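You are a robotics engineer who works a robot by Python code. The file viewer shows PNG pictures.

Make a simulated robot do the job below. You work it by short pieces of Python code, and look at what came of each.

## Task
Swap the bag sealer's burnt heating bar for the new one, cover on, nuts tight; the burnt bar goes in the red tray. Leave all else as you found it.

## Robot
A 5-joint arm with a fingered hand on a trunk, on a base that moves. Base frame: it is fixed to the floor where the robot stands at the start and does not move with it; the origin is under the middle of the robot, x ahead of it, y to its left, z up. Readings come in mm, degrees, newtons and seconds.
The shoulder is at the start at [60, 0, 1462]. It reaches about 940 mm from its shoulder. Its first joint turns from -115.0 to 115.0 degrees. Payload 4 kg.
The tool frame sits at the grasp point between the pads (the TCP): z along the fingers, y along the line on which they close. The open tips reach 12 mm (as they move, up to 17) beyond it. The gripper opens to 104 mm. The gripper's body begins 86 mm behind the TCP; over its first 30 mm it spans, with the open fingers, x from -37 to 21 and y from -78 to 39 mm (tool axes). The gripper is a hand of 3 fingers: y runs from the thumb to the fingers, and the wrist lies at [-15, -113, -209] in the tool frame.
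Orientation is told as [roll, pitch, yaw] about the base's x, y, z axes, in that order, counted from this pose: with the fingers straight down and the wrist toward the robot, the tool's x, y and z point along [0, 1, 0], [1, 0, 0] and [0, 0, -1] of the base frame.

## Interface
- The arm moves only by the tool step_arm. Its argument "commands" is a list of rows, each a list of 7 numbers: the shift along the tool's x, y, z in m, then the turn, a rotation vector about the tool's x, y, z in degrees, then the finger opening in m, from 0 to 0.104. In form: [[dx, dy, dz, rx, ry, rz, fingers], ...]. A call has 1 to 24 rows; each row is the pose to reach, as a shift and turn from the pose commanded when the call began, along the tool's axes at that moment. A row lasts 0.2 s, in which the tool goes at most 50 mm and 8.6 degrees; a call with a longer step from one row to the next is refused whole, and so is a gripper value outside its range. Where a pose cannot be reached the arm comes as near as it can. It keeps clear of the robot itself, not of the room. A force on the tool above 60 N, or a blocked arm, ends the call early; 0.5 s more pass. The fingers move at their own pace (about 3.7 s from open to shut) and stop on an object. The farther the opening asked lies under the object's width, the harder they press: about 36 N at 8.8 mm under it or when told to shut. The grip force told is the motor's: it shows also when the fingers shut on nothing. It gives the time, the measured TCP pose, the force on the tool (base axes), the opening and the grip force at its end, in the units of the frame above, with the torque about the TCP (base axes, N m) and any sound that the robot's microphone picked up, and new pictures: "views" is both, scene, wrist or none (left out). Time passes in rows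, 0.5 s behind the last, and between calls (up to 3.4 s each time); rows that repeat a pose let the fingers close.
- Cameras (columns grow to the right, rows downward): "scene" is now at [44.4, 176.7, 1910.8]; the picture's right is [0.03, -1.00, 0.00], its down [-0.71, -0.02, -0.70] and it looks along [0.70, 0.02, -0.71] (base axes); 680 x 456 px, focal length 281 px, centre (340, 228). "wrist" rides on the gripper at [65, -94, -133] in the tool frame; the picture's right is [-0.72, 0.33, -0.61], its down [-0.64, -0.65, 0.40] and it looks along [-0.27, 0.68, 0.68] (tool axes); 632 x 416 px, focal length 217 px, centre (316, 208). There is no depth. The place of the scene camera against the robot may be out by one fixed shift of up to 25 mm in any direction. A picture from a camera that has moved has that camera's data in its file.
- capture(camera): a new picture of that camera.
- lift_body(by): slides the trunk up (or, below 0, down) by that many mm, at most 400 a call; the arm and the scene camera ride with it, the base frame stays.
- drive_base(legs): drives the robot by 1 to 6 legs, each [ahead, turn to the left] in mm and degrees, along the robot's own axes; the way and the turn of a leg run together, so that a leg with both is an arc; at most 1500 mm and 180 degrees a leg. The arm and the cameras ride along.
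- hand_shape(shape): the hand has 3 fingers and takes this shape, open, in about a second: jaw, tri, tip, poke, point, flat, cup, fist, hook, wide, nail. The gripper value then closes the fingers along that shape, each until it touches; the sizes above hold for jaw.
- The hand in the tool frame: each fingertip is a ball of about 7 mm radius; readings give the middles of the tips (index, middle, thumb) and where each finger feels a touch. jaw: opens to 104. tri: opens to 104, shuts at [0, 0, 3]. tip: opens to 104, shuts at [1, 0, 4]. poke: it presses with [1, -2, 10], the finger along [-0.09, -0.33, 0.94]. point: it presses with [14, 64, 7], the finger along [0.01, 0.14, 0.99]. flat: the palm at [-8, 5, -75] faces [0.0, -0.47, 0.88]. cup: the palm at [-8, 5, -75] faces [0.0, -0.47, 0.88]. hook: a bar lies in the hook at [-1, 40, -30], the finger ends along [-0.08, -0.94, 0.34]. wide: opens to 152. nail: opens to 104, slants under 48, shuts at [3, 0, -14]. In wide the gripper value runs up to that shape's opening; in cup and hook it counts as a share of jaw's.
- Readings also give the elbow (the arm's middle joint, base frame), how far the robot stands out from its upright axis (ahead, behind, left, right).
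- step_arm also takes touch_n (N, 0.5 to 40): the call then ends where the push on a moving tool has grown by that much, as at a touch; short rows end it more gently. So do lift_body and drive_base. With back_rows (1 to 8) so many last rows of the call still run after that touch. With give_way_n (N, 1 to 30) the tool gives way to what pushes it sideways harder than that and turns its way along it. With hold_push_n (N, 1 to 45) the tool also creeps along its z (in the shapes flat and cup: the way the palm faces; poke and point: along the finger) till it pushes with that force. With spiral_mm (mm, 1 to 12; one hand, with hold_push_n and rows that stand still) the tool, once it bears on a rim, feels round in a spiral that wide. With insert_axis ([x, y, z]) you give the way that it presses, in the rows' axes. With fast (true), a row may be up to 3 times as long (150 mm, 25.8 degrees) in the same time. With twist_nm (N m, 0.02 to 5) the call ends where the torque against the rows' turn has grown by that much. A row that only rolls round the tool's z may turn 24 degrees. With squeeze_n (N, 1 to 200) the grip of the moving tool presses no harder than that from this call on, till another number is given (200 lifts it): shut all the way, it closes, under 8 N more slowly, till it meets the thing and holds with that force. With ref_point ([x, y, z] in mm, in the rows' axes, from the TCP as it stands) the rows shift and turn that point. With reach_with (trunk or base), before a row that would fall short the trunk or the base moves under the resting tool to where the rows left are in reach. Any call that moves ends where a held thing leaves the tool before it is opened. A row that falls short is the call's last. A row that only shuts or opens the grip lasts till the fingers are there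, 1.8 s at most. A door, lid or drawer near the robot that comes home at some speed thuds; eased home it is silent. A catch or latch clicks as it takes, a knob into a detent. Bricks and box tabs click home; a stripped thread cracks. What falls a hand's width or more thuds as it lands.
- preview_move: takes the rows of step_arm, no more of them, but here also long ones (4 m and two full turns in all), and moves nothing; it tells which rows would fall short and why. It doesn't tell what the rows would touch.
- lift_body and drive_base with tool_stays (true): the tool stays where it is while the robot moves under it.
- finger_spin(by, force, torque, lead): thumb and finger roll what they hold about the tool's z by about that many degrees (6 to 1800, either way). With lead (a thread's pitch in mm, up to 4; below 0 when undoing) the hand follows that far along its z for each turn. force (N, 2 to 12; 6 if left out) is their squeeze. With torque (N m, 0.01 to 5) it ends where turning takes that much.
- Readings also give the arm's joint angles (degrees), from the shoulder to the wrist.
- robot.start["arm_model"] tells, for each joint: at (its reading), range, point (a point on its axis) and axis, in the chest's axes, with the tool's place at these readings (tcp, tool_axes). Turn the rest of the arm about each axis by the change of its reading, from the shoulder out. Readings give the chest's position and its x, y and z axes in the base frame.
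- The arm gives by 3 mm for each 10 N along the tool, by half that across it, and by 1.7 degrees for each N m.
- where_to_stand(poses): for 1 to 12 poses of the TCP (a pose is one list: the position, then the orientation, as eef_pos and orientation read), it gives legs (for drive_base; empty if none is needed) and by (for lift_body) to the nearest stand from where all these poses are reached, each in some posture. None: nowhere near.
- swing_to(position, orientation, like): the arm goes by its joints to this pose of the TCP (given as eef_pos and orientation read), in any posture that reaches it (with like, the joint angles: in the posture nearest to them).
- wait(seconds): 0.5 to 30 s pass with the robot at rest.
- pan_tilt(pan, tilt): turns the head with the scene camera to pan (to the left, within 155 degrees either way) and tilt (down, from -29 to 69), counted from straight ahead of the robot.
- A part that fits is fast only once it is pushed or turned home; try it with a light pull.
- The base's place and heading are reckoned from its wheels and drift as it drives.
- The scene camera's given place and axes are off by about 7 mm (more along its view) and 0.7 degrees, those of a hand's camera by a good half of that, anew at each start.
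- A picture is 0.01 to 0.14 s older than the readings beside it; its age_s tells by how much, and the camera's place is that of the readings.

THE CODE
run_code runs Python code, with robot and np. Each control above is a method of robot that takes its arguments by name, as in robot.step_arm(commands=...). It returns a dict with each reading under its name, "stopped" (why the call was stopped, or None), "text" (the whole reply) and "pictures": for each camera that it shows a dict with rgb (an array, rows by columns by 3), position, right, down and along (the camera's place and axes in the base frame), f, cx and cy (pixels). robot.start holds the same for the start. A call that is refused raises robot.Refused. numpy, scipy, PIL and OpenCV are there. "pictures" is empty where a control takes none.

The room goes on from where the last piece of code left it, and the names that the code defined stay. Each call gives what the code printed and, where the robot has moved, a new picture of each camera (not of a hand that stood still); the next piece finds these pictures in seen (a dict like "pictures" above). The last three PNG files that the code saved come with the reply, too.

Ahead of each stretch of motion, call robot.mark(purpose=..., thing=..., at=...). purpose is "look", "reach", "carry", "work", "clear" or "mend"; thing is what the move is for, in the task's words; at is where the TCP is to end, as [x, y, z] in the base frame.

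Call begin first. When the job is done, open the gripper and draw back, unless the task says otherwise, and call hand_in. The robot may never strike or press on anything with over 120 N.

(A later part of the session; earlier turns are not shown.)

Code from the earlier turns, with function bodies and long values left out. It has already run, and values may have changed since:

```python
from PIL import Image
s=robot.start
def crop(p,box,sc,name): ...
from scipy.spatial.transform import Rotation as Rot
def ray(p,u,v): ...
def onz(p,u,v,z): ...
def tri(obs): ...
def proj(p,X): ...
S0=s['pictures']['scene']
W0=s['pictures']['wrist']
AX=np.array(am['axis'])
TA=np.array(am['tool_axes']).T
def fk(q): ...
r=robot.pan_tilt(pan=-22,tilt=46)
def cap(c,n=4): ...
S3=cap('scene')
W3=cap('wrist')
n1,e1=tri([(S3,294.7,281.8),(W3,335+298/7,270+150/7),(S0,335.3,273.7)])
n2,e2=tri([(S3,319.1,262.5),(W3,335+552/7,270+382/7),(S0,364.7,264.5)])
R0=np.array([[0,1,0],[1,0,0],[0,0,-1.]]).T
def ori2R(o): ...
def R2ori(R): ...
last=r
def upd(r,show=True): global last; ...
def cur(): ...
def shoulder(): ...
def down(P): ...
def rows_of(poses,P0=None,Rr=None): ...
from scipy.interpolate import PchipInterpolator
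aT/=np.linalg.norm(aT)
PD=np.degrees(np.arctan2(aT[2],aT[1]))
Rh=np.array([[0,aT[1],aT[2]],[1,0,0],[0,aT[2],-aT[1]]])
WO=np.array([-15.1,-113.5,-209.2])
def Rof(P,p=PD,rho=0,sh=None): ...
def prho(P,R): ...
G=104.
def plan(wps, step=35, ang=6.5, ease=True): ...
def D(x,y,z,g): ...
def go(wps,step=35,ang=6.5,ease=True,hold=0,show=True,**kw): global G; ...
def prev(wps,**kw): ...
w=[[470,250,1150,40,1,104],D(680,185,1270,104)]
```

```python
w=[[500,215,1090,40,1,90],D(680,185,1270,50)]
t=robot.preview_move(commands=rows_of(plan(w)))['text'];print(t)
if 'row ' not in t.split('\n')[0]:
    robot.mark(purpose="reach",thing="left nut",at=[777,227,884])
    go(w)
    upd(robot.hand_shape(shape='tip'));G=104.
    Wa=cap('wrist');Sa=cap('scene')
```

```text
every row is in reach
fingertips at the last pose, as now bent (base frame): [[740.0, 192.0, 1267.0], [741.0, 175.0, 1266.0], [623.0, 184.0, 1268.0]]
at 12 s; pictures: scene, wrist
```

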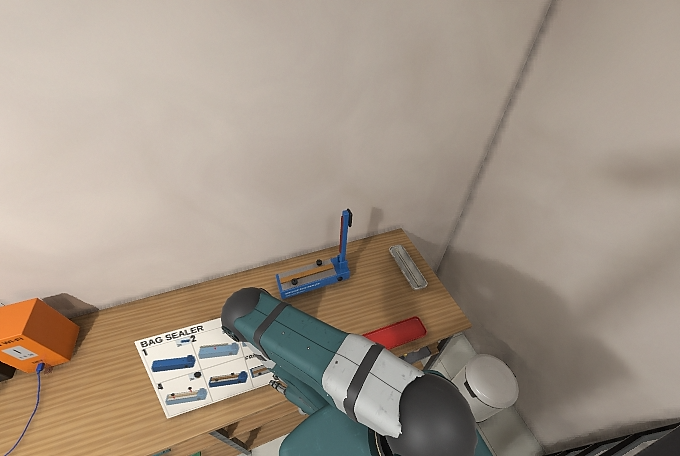

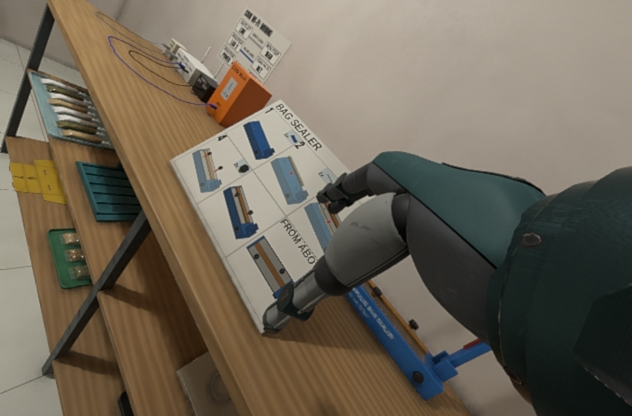

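```python
robot.mark(purpose="reach",thing="left nut",at=[777,227,884])
upd(robot.hand_shape(shape='tip'));G=104.
go([[500,215,1090,40,1,75],D(690,185,1270,48)])
Wa=cap('wrist');Sa=cap('scene')
upd(robot.lift_body(by=-280))
Wb=cap('wrist');Sb=cap('scene')
```

```text
{'time': 13.2, 'stopped': None, 'eef_pos': [322.9, 341.3, 1020.0], 'orientation': [2.6, -27.9, 34.1], 'contact_force': [-0.4, 0.6, -0.1], 'torque': [0.01, 0.02, -0.01], 'opening': 97.9, 'grasp_force': 0.1, 'fingertips': [[0.5, 58.2, 2.0], [-9.0, -3.2, -43.3], [-0.6, -59.2, 1.8]], 'joint angles': [-36.1, 93.0, 0.0, 137.4, 0.0, -115.2, 2.6], 'chest position': [45.6, 157.6, 1462.4]}
{'time': 17.5, 'stopped': None, 'eef_pos': [692.4, 186.1, 1271.1], 'orientation': [0.0, 0.3, 1.2], 'contact_force': [-0.3, -0.1, 0.3], 'torque': [-0.01, -0.01, -0.01], 'opening': 48.9, 'grasp_force': 0.1, 'fingertips': [[0.4, 32.3, 4.5], [-8.8, -4.0, -47.0], [-0.1, -32.3, 3.1]], 'joint angles': [-0.8, 33.1, 0.0, 106.3, 0.0, 3.8, 0.0], 'chest position': [45.6, 157.4, 1462.4]}
  > joints allow a turn about the tool's z of: [0.0, 0.0]
{'time': 21.3, 'stopped': None, 'eef_pos': [691.3, 185.8, 992.8], 'orientation': [0.0, 0.1, 1.3], 'contact_force': [-0.1, 0.3, -1.0], 'torque': [0.0, -0.02, 0.01], 'opening': 48.7, 'grasp_force': 0.1, 'fingertips': [[0.4, 32.3, 4.5], [-8.8, -4.0, -47.0], [-0.1, -32.3, 3.1]], 'joint angles': [-0.8, 32.9, 0.0, 106.5, 0.0, 3.7, 0.0], 'chest position': [44.0, 157.4, 1181.9]}
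at 21 s; pictures: scene, wrist
```

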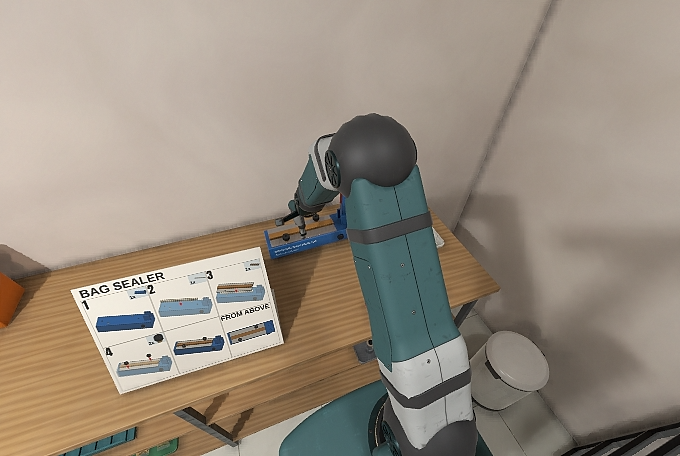

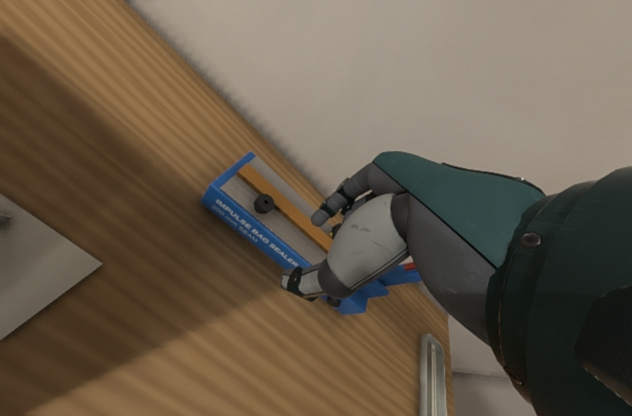

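```python
crop(Wa,(0,0,632,416),2,'a.png');crop(Wb,(190,140,380,325),6,'b.png');crop(Sb,(65,240,295,400),5,'c.png')
for p in (Wa,Wb): print({k:v for k,v in p.items() if k!='rgb'})
```

```text
{'position': array([ 595.8,  247.8, 1403.7]), 'right': array([ 0.34, -0.71,  0.61]), 'down': array([-0.64, -0.65, -0.4 ]), 'along': array([ 0.69, -0.25, -0.68]), 'f': 217.2, 'cx': 316.0, 'cy': 208.0, 'age_s': 0.025}
{'position': array([ 596. ,  247.3, 1126.5]), 'right': array([ 0.34, -0.71,  0.61]), 'down': array([-0.64, -0.66, -0.4 ]), 'along': array([ 0.69, -0.25, -0.68]), 'f': 217.2, 'cx': 316.0, 'cy': 208.0, 'age_s': 0.027}
at 21 s; pictures: a.png, b.png, c.png
```

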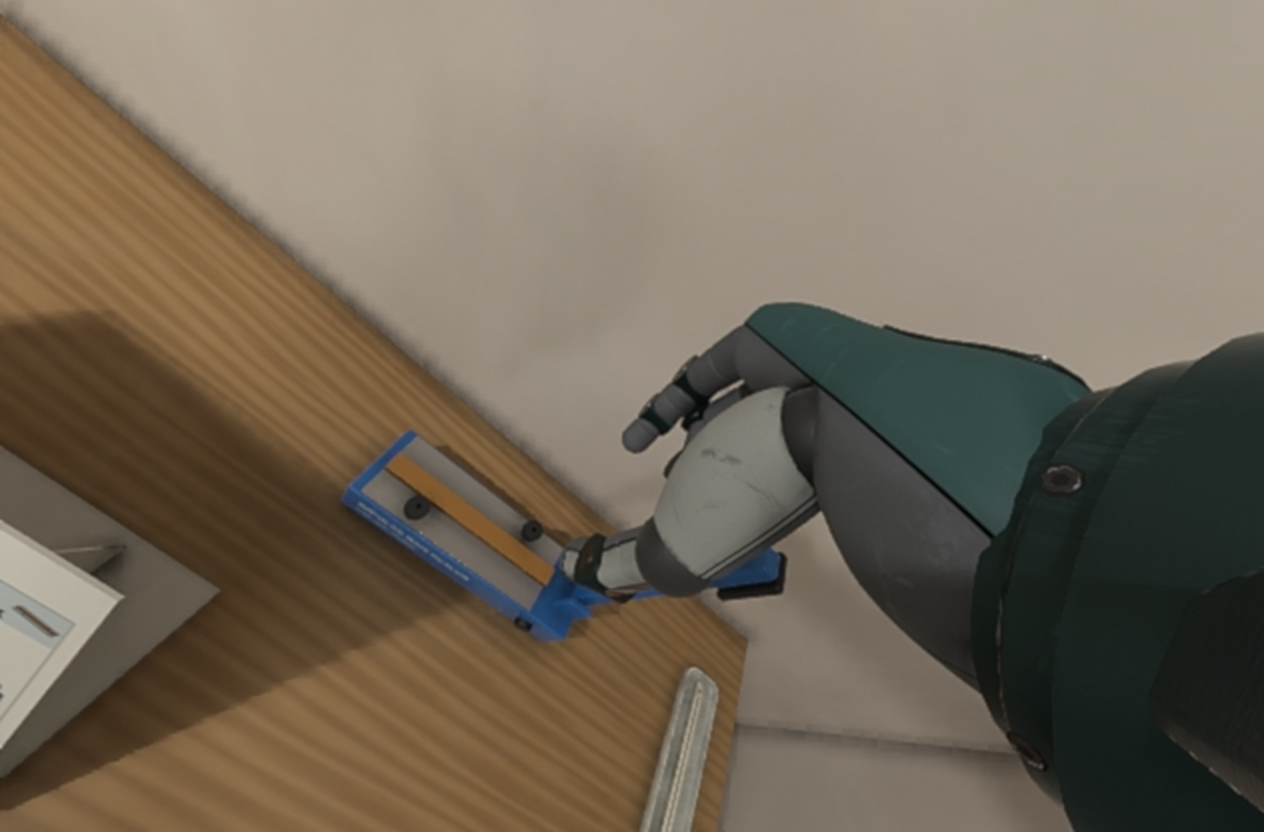

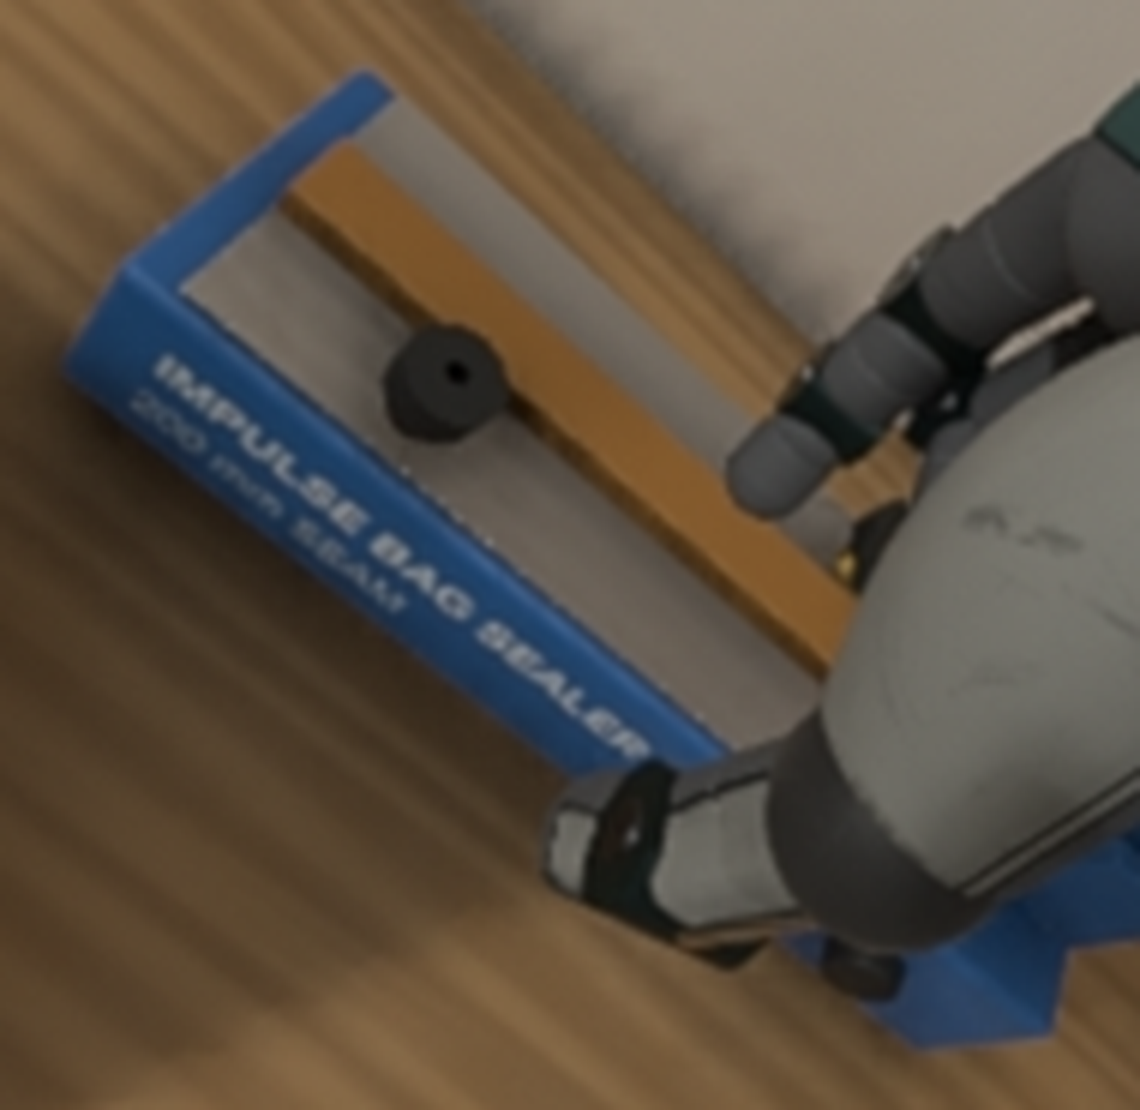

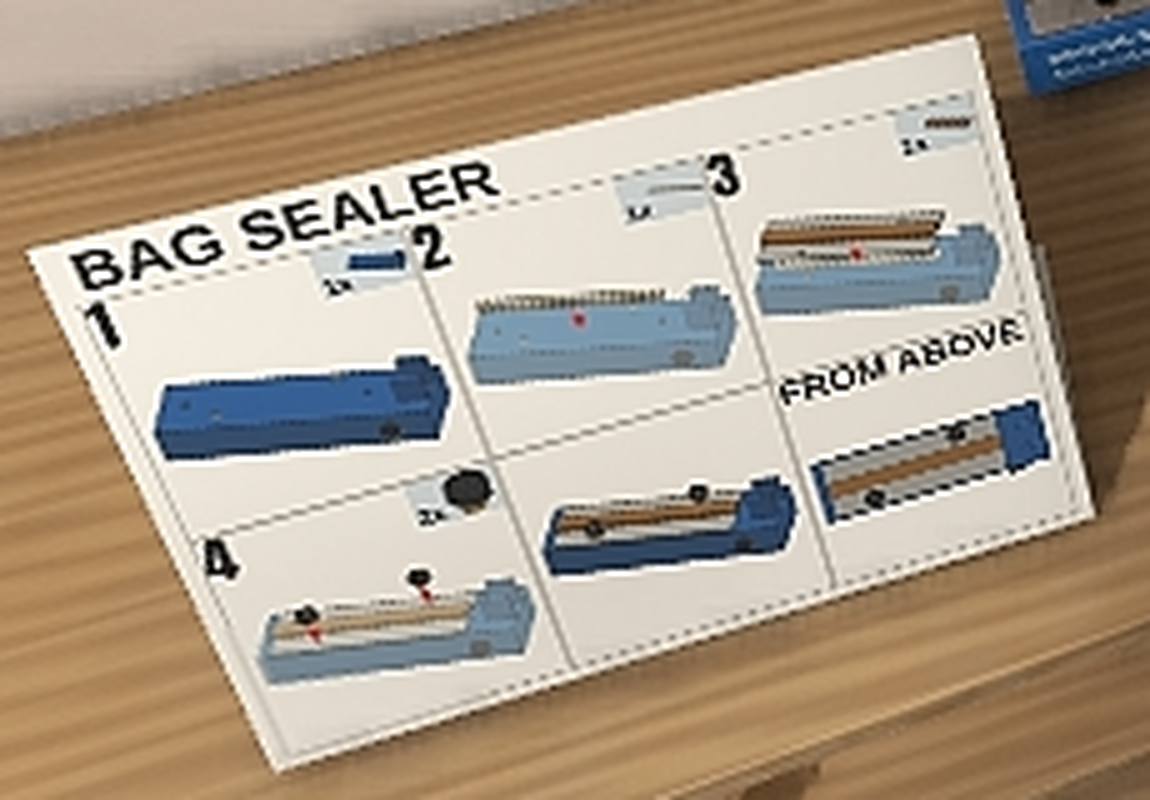

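```python
print(tri([(Wb,266,202.2),(Wa,208.3,254),(W3,335+311/7,270+141/7)]))
print(tri([(Wa,266.2,265.2),(W3,335+564/7,270+374/7)]))
print('FL bottom',tri([(Wb,190+65/6,140+368/6),(Wa,171.3,250),(W0,290+118/5,210+170/5)]))
print('card TR',tri([(Wa,61.5,299),(Sb,65+974/5,240+33/5)]),'foot',tri([(Wa,110,295.5),(Wb,103,263.5)]))
go([[755,208,965,PD,0,44],D(777,223,922,42)])
Wc=cap('wrist');Sc=cap('scene')
crop(Wc,(200,140,390,325),6,'b.png')
```

```text
(array([779.15, 229.24, 889.06]), array([3.29, 0.81, 3.23]))
(array([839.77, 102.77, 887.33]), array([0.94, 0.94]))
FL bottom (array([768.53, 294.62, 800.99]), array([0.63, 2.35, 1.99]))
card TR (array([ 598.61,  312.53, 1068.41]), array([1.1, 1.1])) foot (array([640.55, 314.91, 793.57]), array([1.71, 1.71]))
{'time': 22.7, 'stopped': None, 'eef_pos': [777.4, 220.9, 920.6], 'orientation': [-0.2, 0.2, 4.3], 'contact_force': [-0.3, -0.6, 0.3], 'torque': [-0.01, 0.0, -0.01], 'opening': 43.2, 'grasp_force': 0.1, 'fingertips': [[0.3, 29.3, 3.9], [-8.8, -4.0, -47.0], [-0.3, -29.5, 3.0]], 'joint angles': [-3.7, 52.2, 0.0, 84.1, 0.0, 6.8, -0.1], 'chest position': [43.9, 157.3, 1182.4]}
  > joints allow a turn about the tool's z of: [0.0, 0.0]
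at 23 s; pictures: scene, wrist, b.png
```

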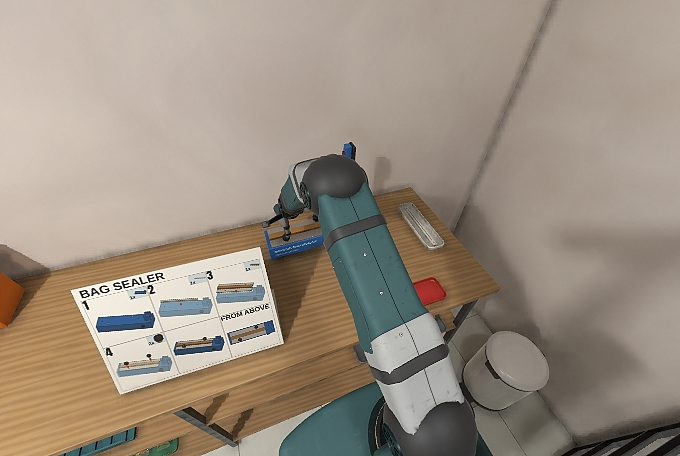

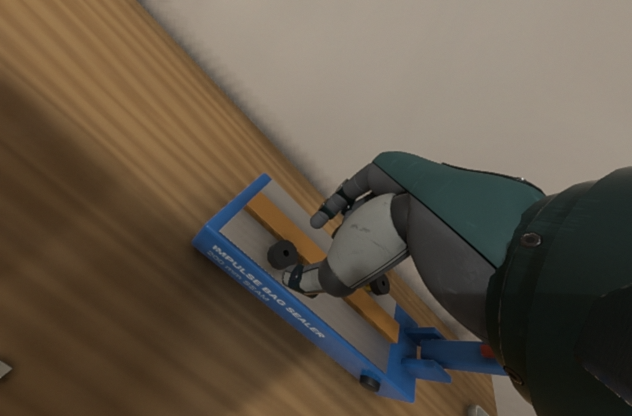

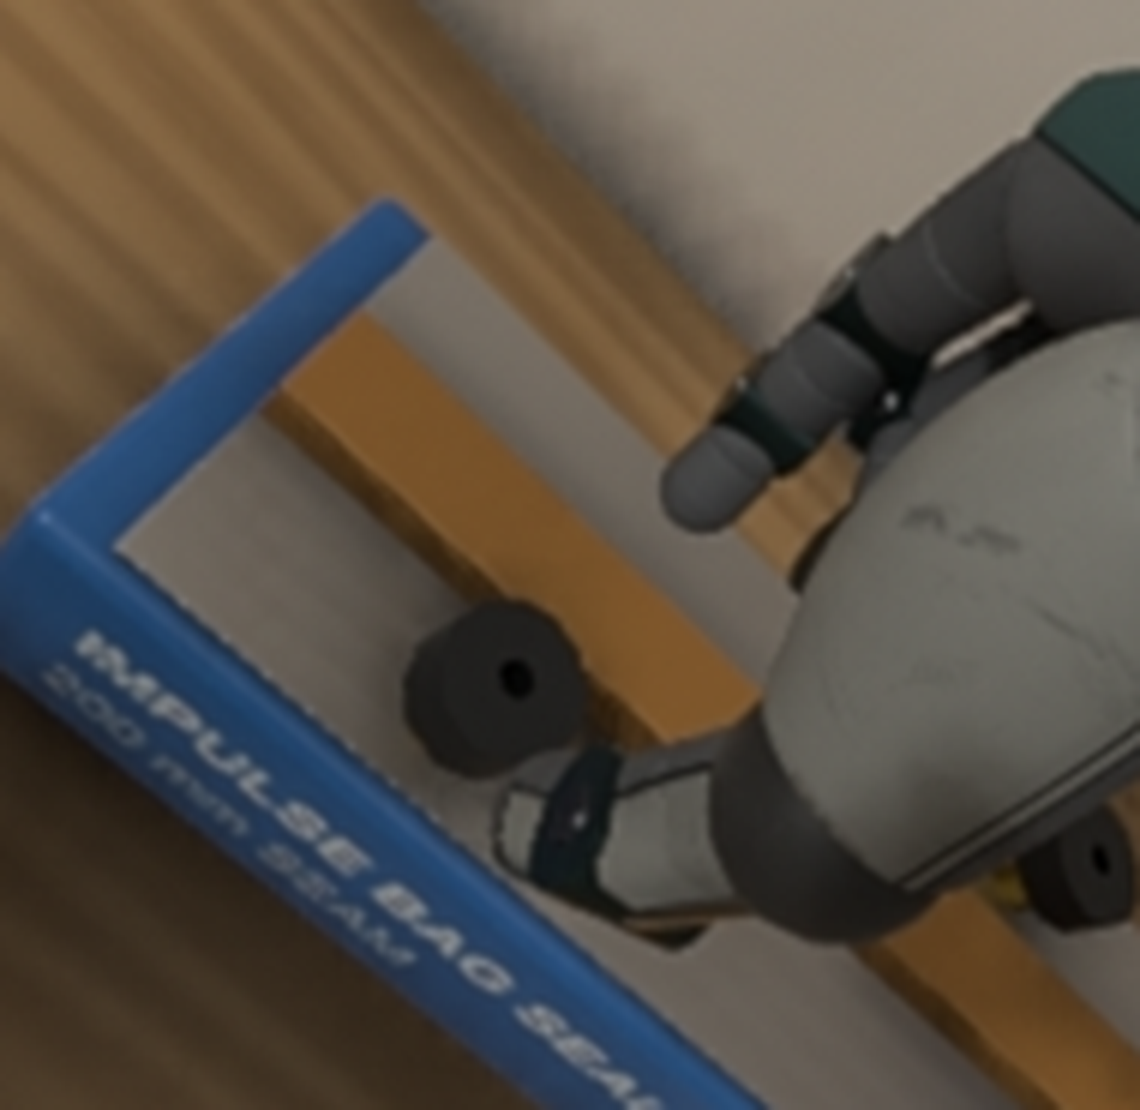

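```python
from PIL import ImageDraw
def tagpose(p,r=None):
    r=r or last;p['P']=np.array(r['eef_pos'],float);p['R']=ori2R(r['orientation']);p['tips']=np.array(r['fingertips']);return p
tagpose(Wc)
def cap(c,n=5):
    rs=[robot.capture(camera=c) for i in range(n)];ps=[q['pictures'][c] for q in rs]
    p=dict(ps[-1]);p['rgb']=np.mean([q['rgb'].astype(float) for q in ps],0).round().astype(np.uint8);return tagpose(p)
def view(p,box,sc,name,pts=(),gain=1.0,lines=(),gam=1.0):
    a=(np.clip(p['rgb'].astype(float)*gain/255,0,1)**gam*255).astype(np.uint8)
    im=Image.fromarray(a).crop(box);im=im.resize((int(im.width*sc),int(im.height*sc)),Image.BICUBIC);d=ImageDraw.Draw(im)
    T=lambda q:((q[0]-box[0])*sc,(q[1]-box[1])*sc)
    for q in pts:
        x,y=T(q);d.line([x-6,y,x+6,y],fill=(0,255,0));d.line([x,y-6,x,y+6],fill=(0,255,0))
    for l in lines: d.line([T(q) for q in l],fill=(255,255,0))
    im.save(name)
def ballout(p,C,r):
    o=np.array(p['position']);d=C-o;L=np.linalg.norm(d);d/=L;e=np.cross(d,[0,0,1.]);e/=np.linalg.norm(e);f=np.cross(d,e)
    return [proj(p,C+r*(np.cos(t)*e+np.sin(t)*f)) for t in np.linspace(0,2*np.pi,40)]
tp=[Wc['P']+Wc['R']@Wc['tips'][i] for i in (0,2)]
view(Wc,(255,200,345,300),11,'a.png',[proj(Wc,t) for t in tp],1.8,[ballout(Wc,t,7.5) for t in tp])
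cb=lambda x,y:(Wb,190+x/6,140+y/6);cc=lambda x,y:(Wc,200+x/6,140+y/6);ca=lambda x,y:(Wa,x/2,y/2)
F=dict(n1=[cb(456,373),cc(516,678),ca(416.5,508)],n2=[cc(1101,858),ca(532.5,530.5)],cfl=[cb(181,290),cc(113,547),ca(359,492)],cbl=[cb(398,96),cc(432,235),ca(418,436)],rfl=[cb(288,185),cc(280,385)],rbl=[cb(345,136),cc(362,309)])
for k,o in F.items(): print(k,*tri(o),'|',*tri(o[:2]))
view(Wa,(165,205,300,330),8,'b.png',gain=1.5)
view(Wc,(340,260,470,410),7,'c.png',gain=1.7)
print(Wc['R'].T@(Wc['position']-Wc['P']),Wc['R'].T@np.array([Wc['right'],Wc['down'],Wc['along']]).T)
```

```text
n1 [775.85 227.98 894.54] [1.45 0.5  1.59] | [777.96 226.53 891.16] [0.59 0.59]
n2 [838.67 101.37 887.66] [0.82 0.82] | [838.67 101.37 887.66] [0.82 0.82]
cfl [763.5  282.33 870.03] [1.47 1.57 3.02] | [762.63 280.71 871.37] [0.04 0.04]
cbl [859.11 282.37 861.29] [1.01 2.02 1.98] | [843.49 280.21 877.2 ] [0.81 0.81]
rfl [789.52 280.06 888.59] [0.24 0.24] | [789.52 280.06 888.59] [0.24 0.24]
rbl [806.56 279.3  893.64] [0.63 0.63] | [806.56 279.3  893.64] [0.63 0.63]
[  63.26  -95.65 -131.89] [[-0.72 -0.64 -0.27]
 [ 0.32 -0.65  0.68]
 [-0.61  0.41  0.68]]
at 23 s; pictures: a.png, b.png, c.png
```

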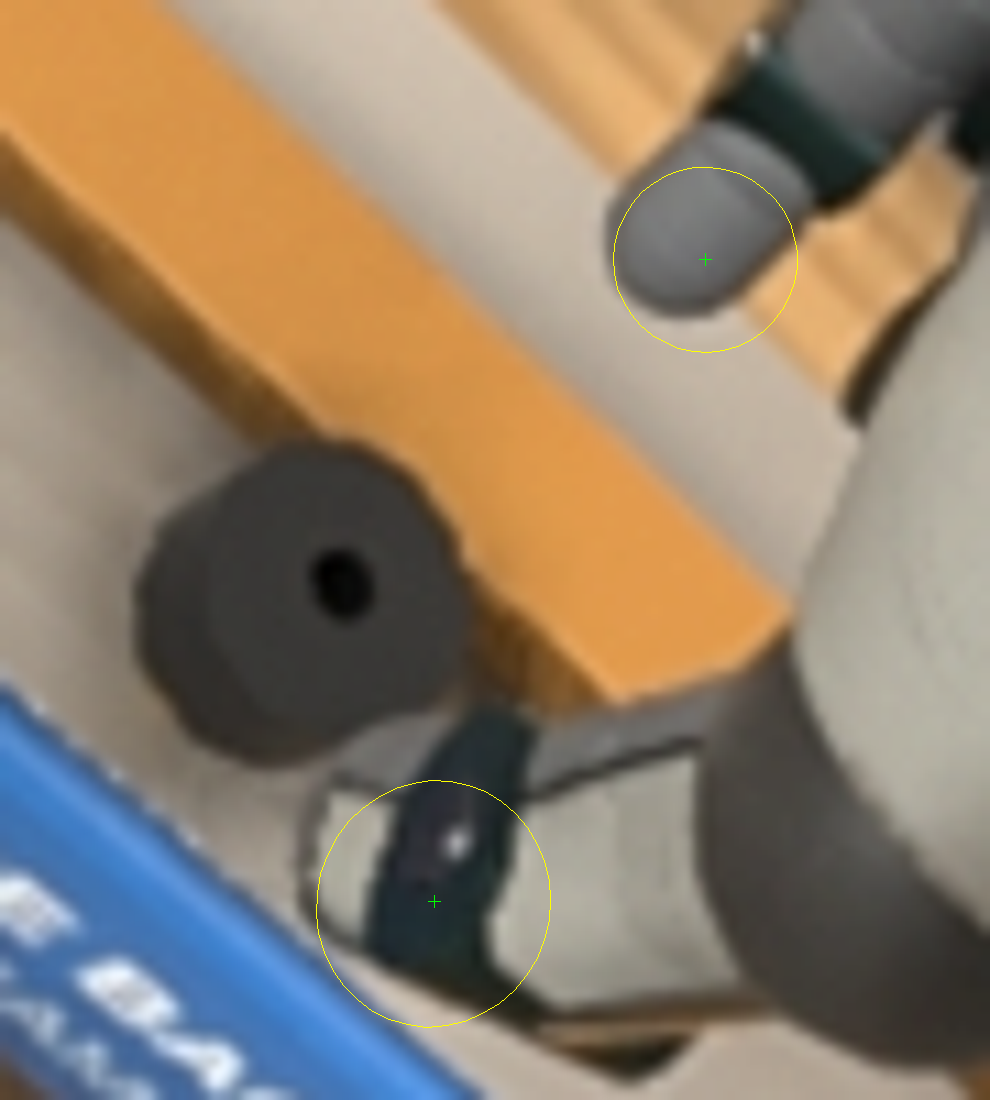

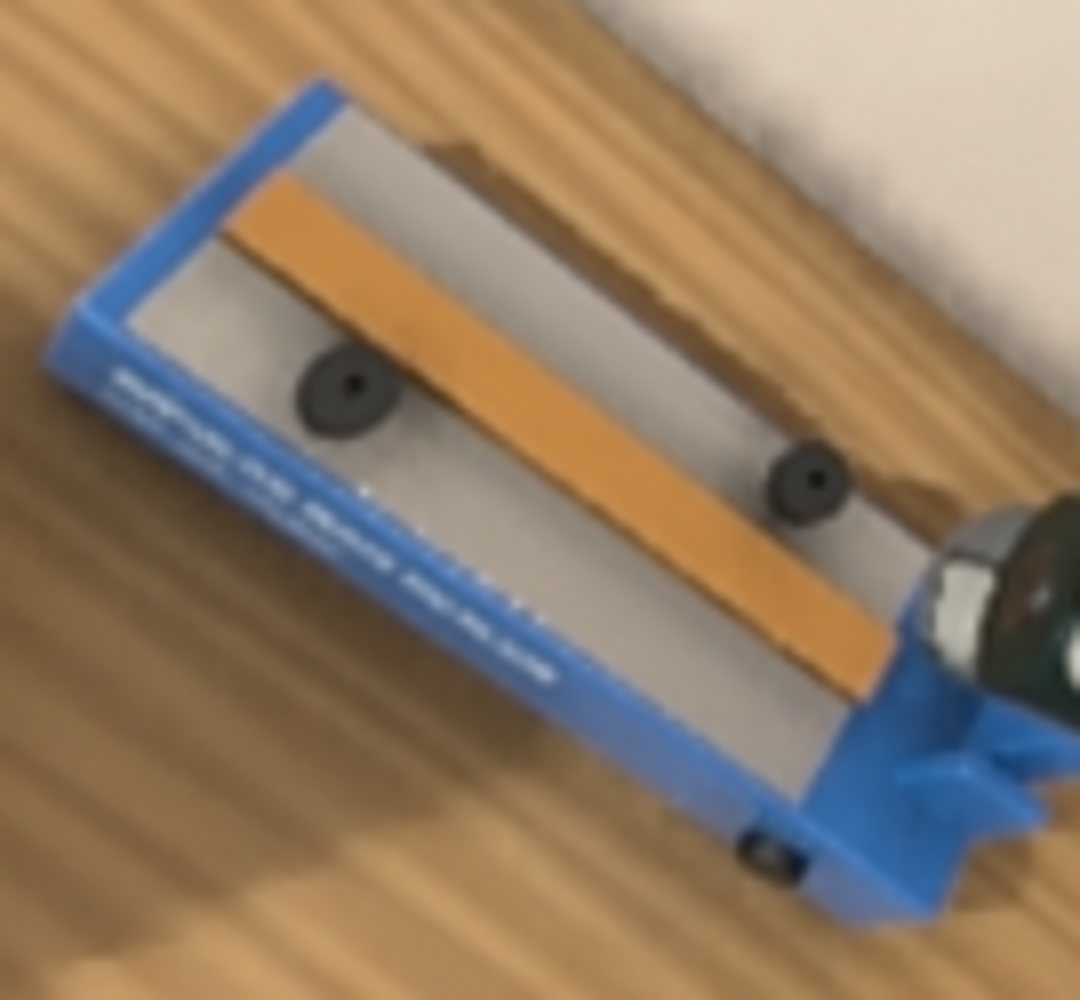

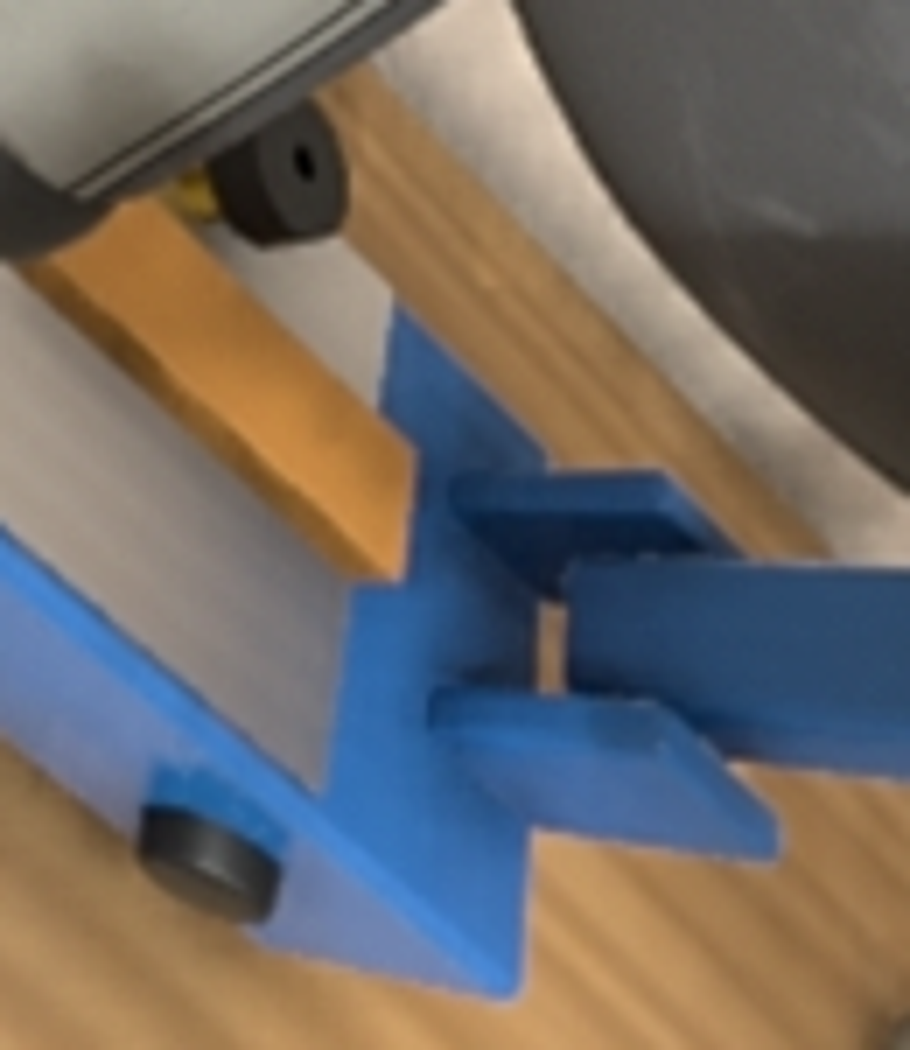

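```python
from scipy.optimize import least_squares
ca2=lambda x,y:(Wa,165+x/8,205+y/8);cc2=lambda x,y:(Wc,340+x/7,260+y/7);c3=lambda x,y:(W3,335+x/7,270+y/7)
OBS=[('n1',*cb(456,373)),('n1',Wc,255+343/11,200+584/11),('n1',*ca2(354,384)),('n2',*cc2(304,162)),('n2',*ca2(816,480)),
('cfl',*cb(179,290)),('cfl',*cc(111,547)),('cfl',*ca2(125,323)),('cbl',*cb(398,95)),('cbl',*cc(432,234)),('cbl',*ca2(351,100)),
('rfl',*cb(287,185)),('rfl',*cc(279,385)),('rfl',*ca2(224,222)),('rbl',*cb(345,135)),('rbl',*cc(362,308)),('rbl',*ca2(282,168)),
('cfr',*cc2(322,797)),('cfr',*ca2(799,808)),('cbr',*cc2(394,288)),('rfr',*cc2(403,581)),('rfr',*ca2(868,700)),('rbr',*cc2(417,452)),('rbr',*ca2(899,638)),
('n1',*c3(311,141)),('n2',*c3(564,374)),('cfr',*c3(626,655))]
TIPOBS=[(np.array([0.3,29.3,3.9]),255+686/11,200+238/11,.6),(np.array([-0.3,-29.5,3.0]),255+412/11,200+850/11,2.5)]
CT=np.array([64.,-95,-132.6]);CR=Wc['R'].T@np.array([Wc['right'],Wc['down'],Wc['along']]).T
def corr(p,c,e=np.zeros(6)):
    M=np.array([p['right'],p['down'],p['along']]).T
    q=dict(p);q['position']=p['position']+M@(c[:3])+e[:3]
    M=M@Rot.from_rotvec(c[3:6]+e[3:],degrees=True).as_matrix();q['right'],q['down'],q['along']=M.T;return q
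def model(m):
    x,y,z,yaw,L,W,w,h,a,b,hn=m[:11]
    loc=dict(n1=(-a,b,hn),n2=(a,-b,hn),cfl=(-W,L,0),cbl=(W,L,0),cfr=(-W,-L,0),cbr=(W,-L,0),rfl=(-w,L,h),rbl=(w,L,h),rfr=(-w,-L,h),rbr=(w,-L,h))
    Rz=Rot.from_euler('z',yaw,degrees=True).as_matrix()
    return {k:Rz@np.array(v)+[x,y,z] for k,v in loc.items()}
def fit(OBS,TIPOBS,model,m0,sp=.7,sa=.1,verbose=True):
    pics=[];[pics.append(o[1]) for o in OBS if not any(o[1] is q for q in pics)]
    idx=[[o[1] is q for q in pics].index(True) for o in OBS];nm=len(m0)
    def res(v):
        c=v[:6];M=model(v[6:6+nm]);E=v[6+nm:].reshape(-1,6);cs=[corr(p,c,e) for p,e in zip(pics,E)]
        r=[(proj(cs[i],M[o[0]])-o[2:4])/.35 for o,i in zip(OBS,idx)]
        tc=corr(dict(position=CT,right=CR[:,0],down=CR[:,1],along=CR[:,2],f=217.2,cx=316,cy=208),c)
        r+=[(proj(tc,t)-[u,v_])/s_ for t,u,v_,s_ in TIPOBS]
        return np.r_[np.concatenate(r),c[:3]/3,c[3:]/.35,(E/np.array([sp]*3+[sa]*3)).ravel()]
    so=least_squares(res,np.r_[np.zeros(6),m0,np.zeros(6*len(pics))],loss='soft_l1',f_scale=2)
    sd=np.sqrt(np.diag(np.linalg.pinv(so.jac.T@so.jac)))
    print('cam',so.x[:6],sd[:6]);print('model',so.x[6:6+nm],'\n sd',sd[6:6+nm])
    if verbose: print(so.x[6+nm:].reshape(-1,6));print([(o[0],tuple(np.round(e*.35,1).tolist())) for o,e in zip(OBS,so.fun[:2*len(OBS)].reshape(-1,2))],so.fun[2*len(OBS):2*len(OBS)+2*len(TIPOBS)])
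    return so.x[:6],so.x[6:6+nm]
CC,MM=fit(OBS,TIPOBS,model,[808,164,865,-1,118,45,11,10,30,62,25])
print(model(MM))
```

```text
cam [ 0.29  0.6  -3.16 -0.63  0.33 -0.07] [0.72 0.76 2.52 0.2  0.16 0.2 ]
model [809.21 157.1  861.83  -0.75 121.3   45.71  11.55  10.36  30.62  64.64
  23.58] 
 sd [1.72 1.23 2.18 0.29 0.53 0.28 0.2  0.36 0.32 0.35 0.45]
[[-0.39 -0.02 -0.35 -0.05 -0.03 -0.01]
 [ 0.14  0.32  0.71  0.02  0.03  0.03]
 [ 0.35 -0.24 -0.09  0.04  0.06 -0.03]
 [-0.11 -0.05 -0.21 -0.04 -0.04  0.01]]
[('n1', (0.0, 0.0)), ('n1', (-0.1, -0.0)), ('n1', (0.3, 0.1)), ('n2', (0.1, 0.1)), ('n2', (0.1, -0.1)), ('cfl', (-0.0, -0.2)), ('cfl', (0.1, 0.2)), ('cfl', (-0.1, 0.1)), ('cbl', (0.2, -0.0)), ('cbl', (0.3, 0.1)), ('cbl', (0.1, 0.3)), ('rfl', (0.1, 0.1)), ('rfl', (0.0, -0.2)), ('rfl', (0.0, 0.2)), ('rbl', (-0.3, 0.3)), ('rbl', (-0.4, -0.4)), ('rbl', (-0.0, -0.1)), ('cfr', (0.0, 0.1)), ('cfr', (-0.2, -0.5)), ('cbr', (-0.2, 0.2)), ('rfr', (-0.0, 0.0)), ('rfr', (-0.2, 0.1)), ('rbr', (0.2, -0.1)), ('rbr', (0.2, -0.1)), ('n1', (-0.2, 0.2)), ('n2', (-0.1, -0.1)), ('cfr', (0.1, 0.0))] [-0.04 -0.1   0.26  0.52]
{'n1': array([779.43, 222.13, 885.41]), 'n2': array([838.99,  92.07, 885.41]), 'cfl': array([765.08, 278.99, 861.83]), 'cbl': array([856.49, 277.8 , 861.83]), 'cfr': array([761.92,  36.4 , 861.83]), 'cbr': array([853.33,  35.21, 861.83]), 'rfl': array([799.24, 278.54, 872.2 ]), 'rbl': array([822.33, 278.24, 872.2 ]), 'rfr': array([796.08,  35.96, 872.2 ]), 'rbr': array([819.17,  35.66, 872.2 ])}
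at 23 s; pictures: none, as the robot has not moved
```

```python
go([D(779.6,222.5,900,40),D(779.6,222.5,885,38)],step=12,touch_n=3)
Wd=cap('wrist')
M=model(MM);q=corr(Wd,CC)
def tipl(p,r=6.5):
    q=corr(p,CC);return [ballout(q,p['P']+p['R']@p['tips'][i],r) for i in (0,2)]
view(Wd,(255,200,345,300),10,'a.png',[proj(q,M['n1'])],1.8,tipl(Wd))
def camP(p):
    R=np.array([p['right'],p['down'],p['along']]).T@CR.T;return p['position']-R@CT,R2ori(R)
print(camP(Wc),camP(Wd))
```

```text
{'time': 24.6, 'stopped': None, 'eef_pos': [780.5, 222.6, 885.1], 'orientation': [0.0, 0.0, 4.2], 'contact_force': [0.3, -0.6, 1.3], 'torque': [-0.02, -0.04, 0.03], 'opening': 37.7, 'grasp_force': 0.0, 'fingertips': [[0.2, 25.3, 4.0], [-8.8, -4.0, -47.0], [0.2, -27.1, 3.4]], 'joint angles': [-3.8, 56.8, 0.0, 82.1, 0.0, 4.1, -0.1], 'chest position': [43.8, 157.3, 1182.4]}
  > touch: [[3.0, 28.0, 11.5], -, -]
  > joints allow a turn about the tool's z of: [0.0, 0.0]
(array([776.78, 220.12, 919.91]), array([-0.2,  0.2,  4.3])) (array([781.15, 221.63, 884.75]), array([-0.21,  0.12,  4.26]))
at 25 s; pictures: scene, wrist, a.png
```

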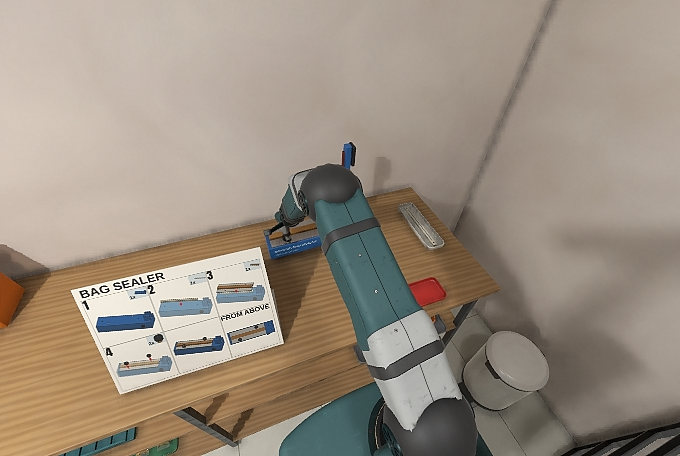

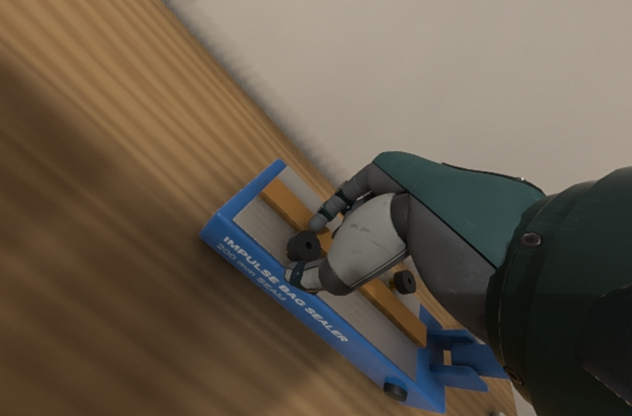

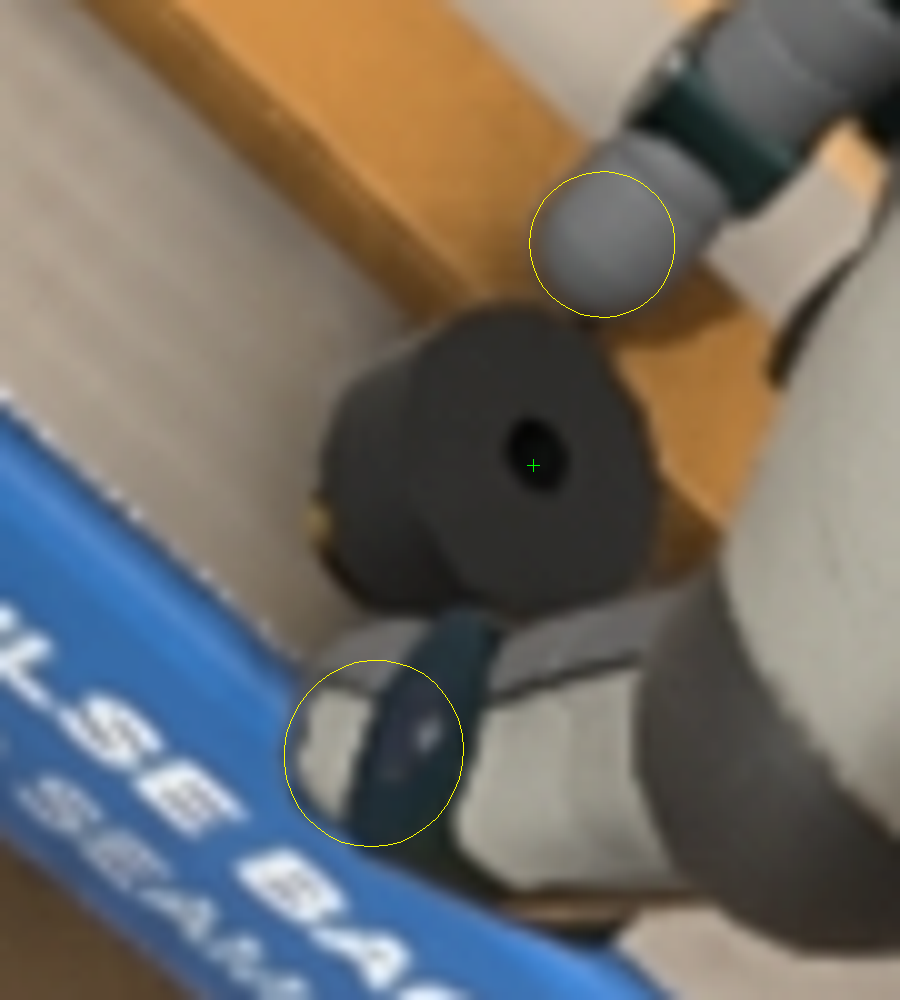

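```python
def toolcam(): return corr(dict(position=CT,right=CR[:,0],down=CR[:,1],along=CR[:,2],f=217.2,cx=316,cy=208),CC)
for z in (-1,-1.8,-2.5): print(onz(toolcam(),255+53.7,200+45.4,z))
print(onz(corr(Wd,CC),308.7,245.4,886.7),onz(corr(Wc,CC),255+343/11,200+584/11,886.7))
def circ(q,C,r,R=np.eye(3)): return [proj(q,np.array(C)+R@np.array([r*np.cos(t),r*np.sin(t),0])) for t in np.linspace(0,2*np.pi,40)]
C=onz(toolcam(),308.7,245.4,-1.8);tc=toolcam()
view(Wd,(275,215,335,280),15,'a.png',[],2.5,[circ(tc,C,13),circ(tc,C+[0,0,12],13),circ(tc,C,3),circ(tc,C+[0,0,23.5],7)])
view(Wd,(370,255,440,380),8,'b.png',[proj(q,M[k]) for k in M],2.)
```

```text
[ 0.9  -0.88 -1.  ]
[ 1.28 -1.46 -1.8 ]
[ 1.61 -1.97 -2.5 ]
[779.49 222.86 886.7 ] [777.92 222.45 886.7 ]
at 25 s; pictures: a.png, b.png
```

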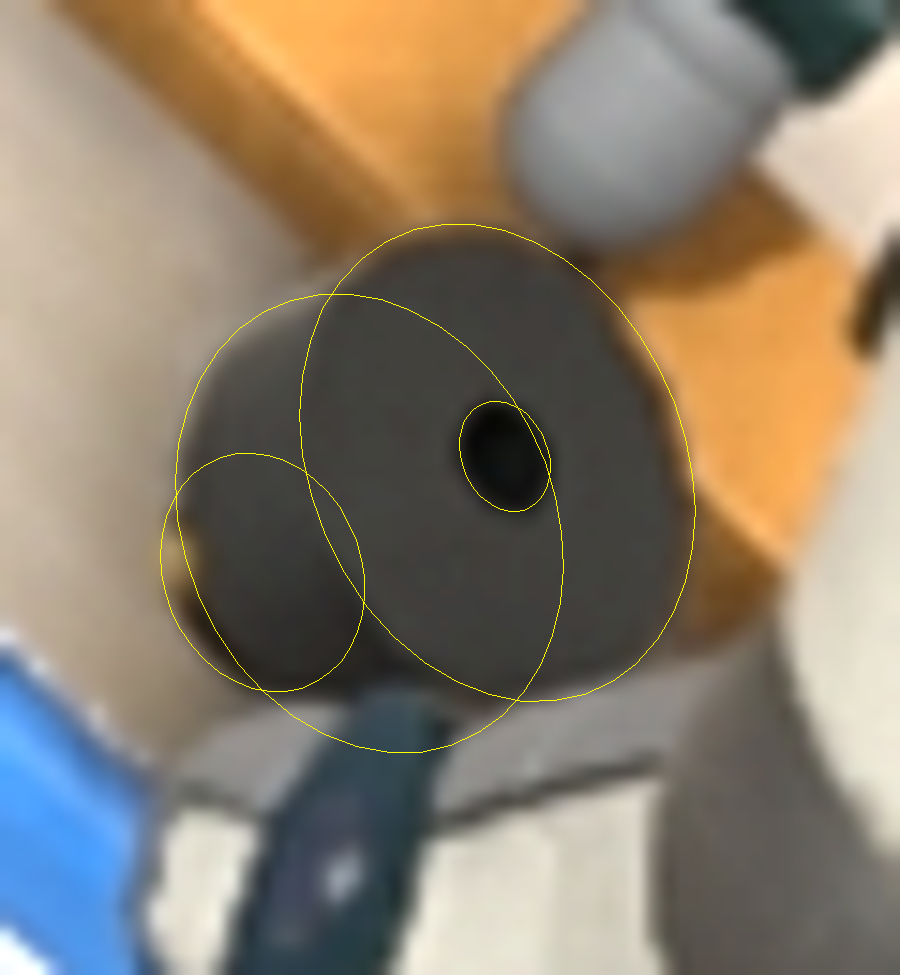

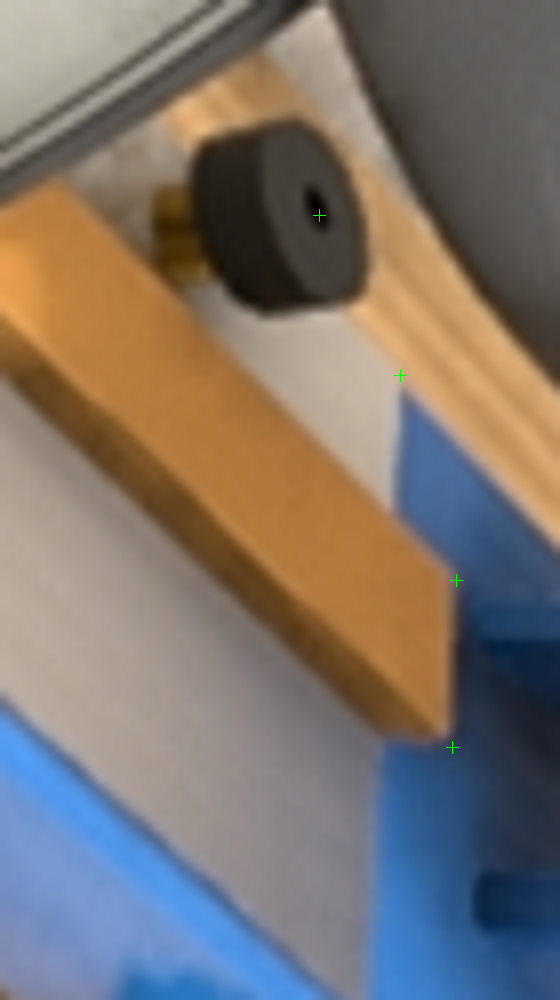

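```python
def rel(rows,show=True,**kw):
    # rows: [dx,dy,dz (tool, mm), grip mm]; the yaw follows the arm's plane
    global G
    P,R=cur();p,rho=prho(P,R);Rr=Rof(P,p,rho)
    out=[(P+Rr@np.array(w[:3],float),Rof(P+Rr@np.array(w[:3],float),p,rho),w[3]) for w in rows]
    r=robot.step_arm(commands=rows_of(out,P,Rr),**kw);G=rows[-1][3];return upd(r,show)
rel([[.6,-1.1,-1.3,30]])
robot.mark(purpose="work",thing="left nut",at=[779,222,895])
upd(robot.finger_spin(by=-720,lead=-1.5,force=8))
We=cap('wrist');view(We,(275,215,335,280),15,'a.png',[],2.5,tipl(We));print(camP(We))
```

```text
{'time': 25.9, 'stopped': None, 'eef_pos': [777.7, 222.4, 884.4], 'orientation': [0.0, 0.1, 4.2], 'contact_force': [-0.7, 0.3, 0.4], 'torque': [0.0, 0.04, -0.01], 'opening': 29.9, 'grasp_force': 1.6, 'fingertips': [[0.7, 18.8, 3.4], [-8.7, -3.2, -55.3], [-0.4, -19.9, 1.4]], 'joint angles': [-3.8, 56.5, 0.0, 82.6, 0.0, 4.0, -0.1], 'chest position': [43.9, 157.4, 1182.3]}
  > touch: [[-0.7, 12.0, 2.9], -, [2.0, -12.8, 2.7]]
  > joints allow a turn about the tool's z of: [0.0, 0.0]
{'time': 27.1, 'stopped': 'the wrist has no room to roll', 'eef_pos': [777.8, 222.3, 884.4], 'orientation': [-0.1, 0.1, 4.2], 'contact_force': [0.3, 0.8, 0.0], 'torque': [0.0, 0.02, 0.01], 'opening': 25.8, 'grasp_force': 3.7, 'fingertips': [[0.0, 17.5, 4.0], [-9.0, -2.9, -54.2], [0.0, -19.3, 2.8]], 'joint angles': [-3.8, 56.5, 0.0, 82.6, 0.0, 4.0, -0.1], 'chest position': [43.9, 157.4, 1182.3]}
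  > mean force: [0.08, 0.33, 0.24]
  > touch: [[0.0, 13.4, 4.4], -, [0.4, -12.8, 3.3]]
  > fingers rolled: 0.0
  > strokes: 0
  > stopped: the wrist has no room to roll
(array([779.54, 221.92, 885.92]), array([-0.21,  0.21,  4.37]))
at 27 s; pictures: scene, wrist, a.png
```

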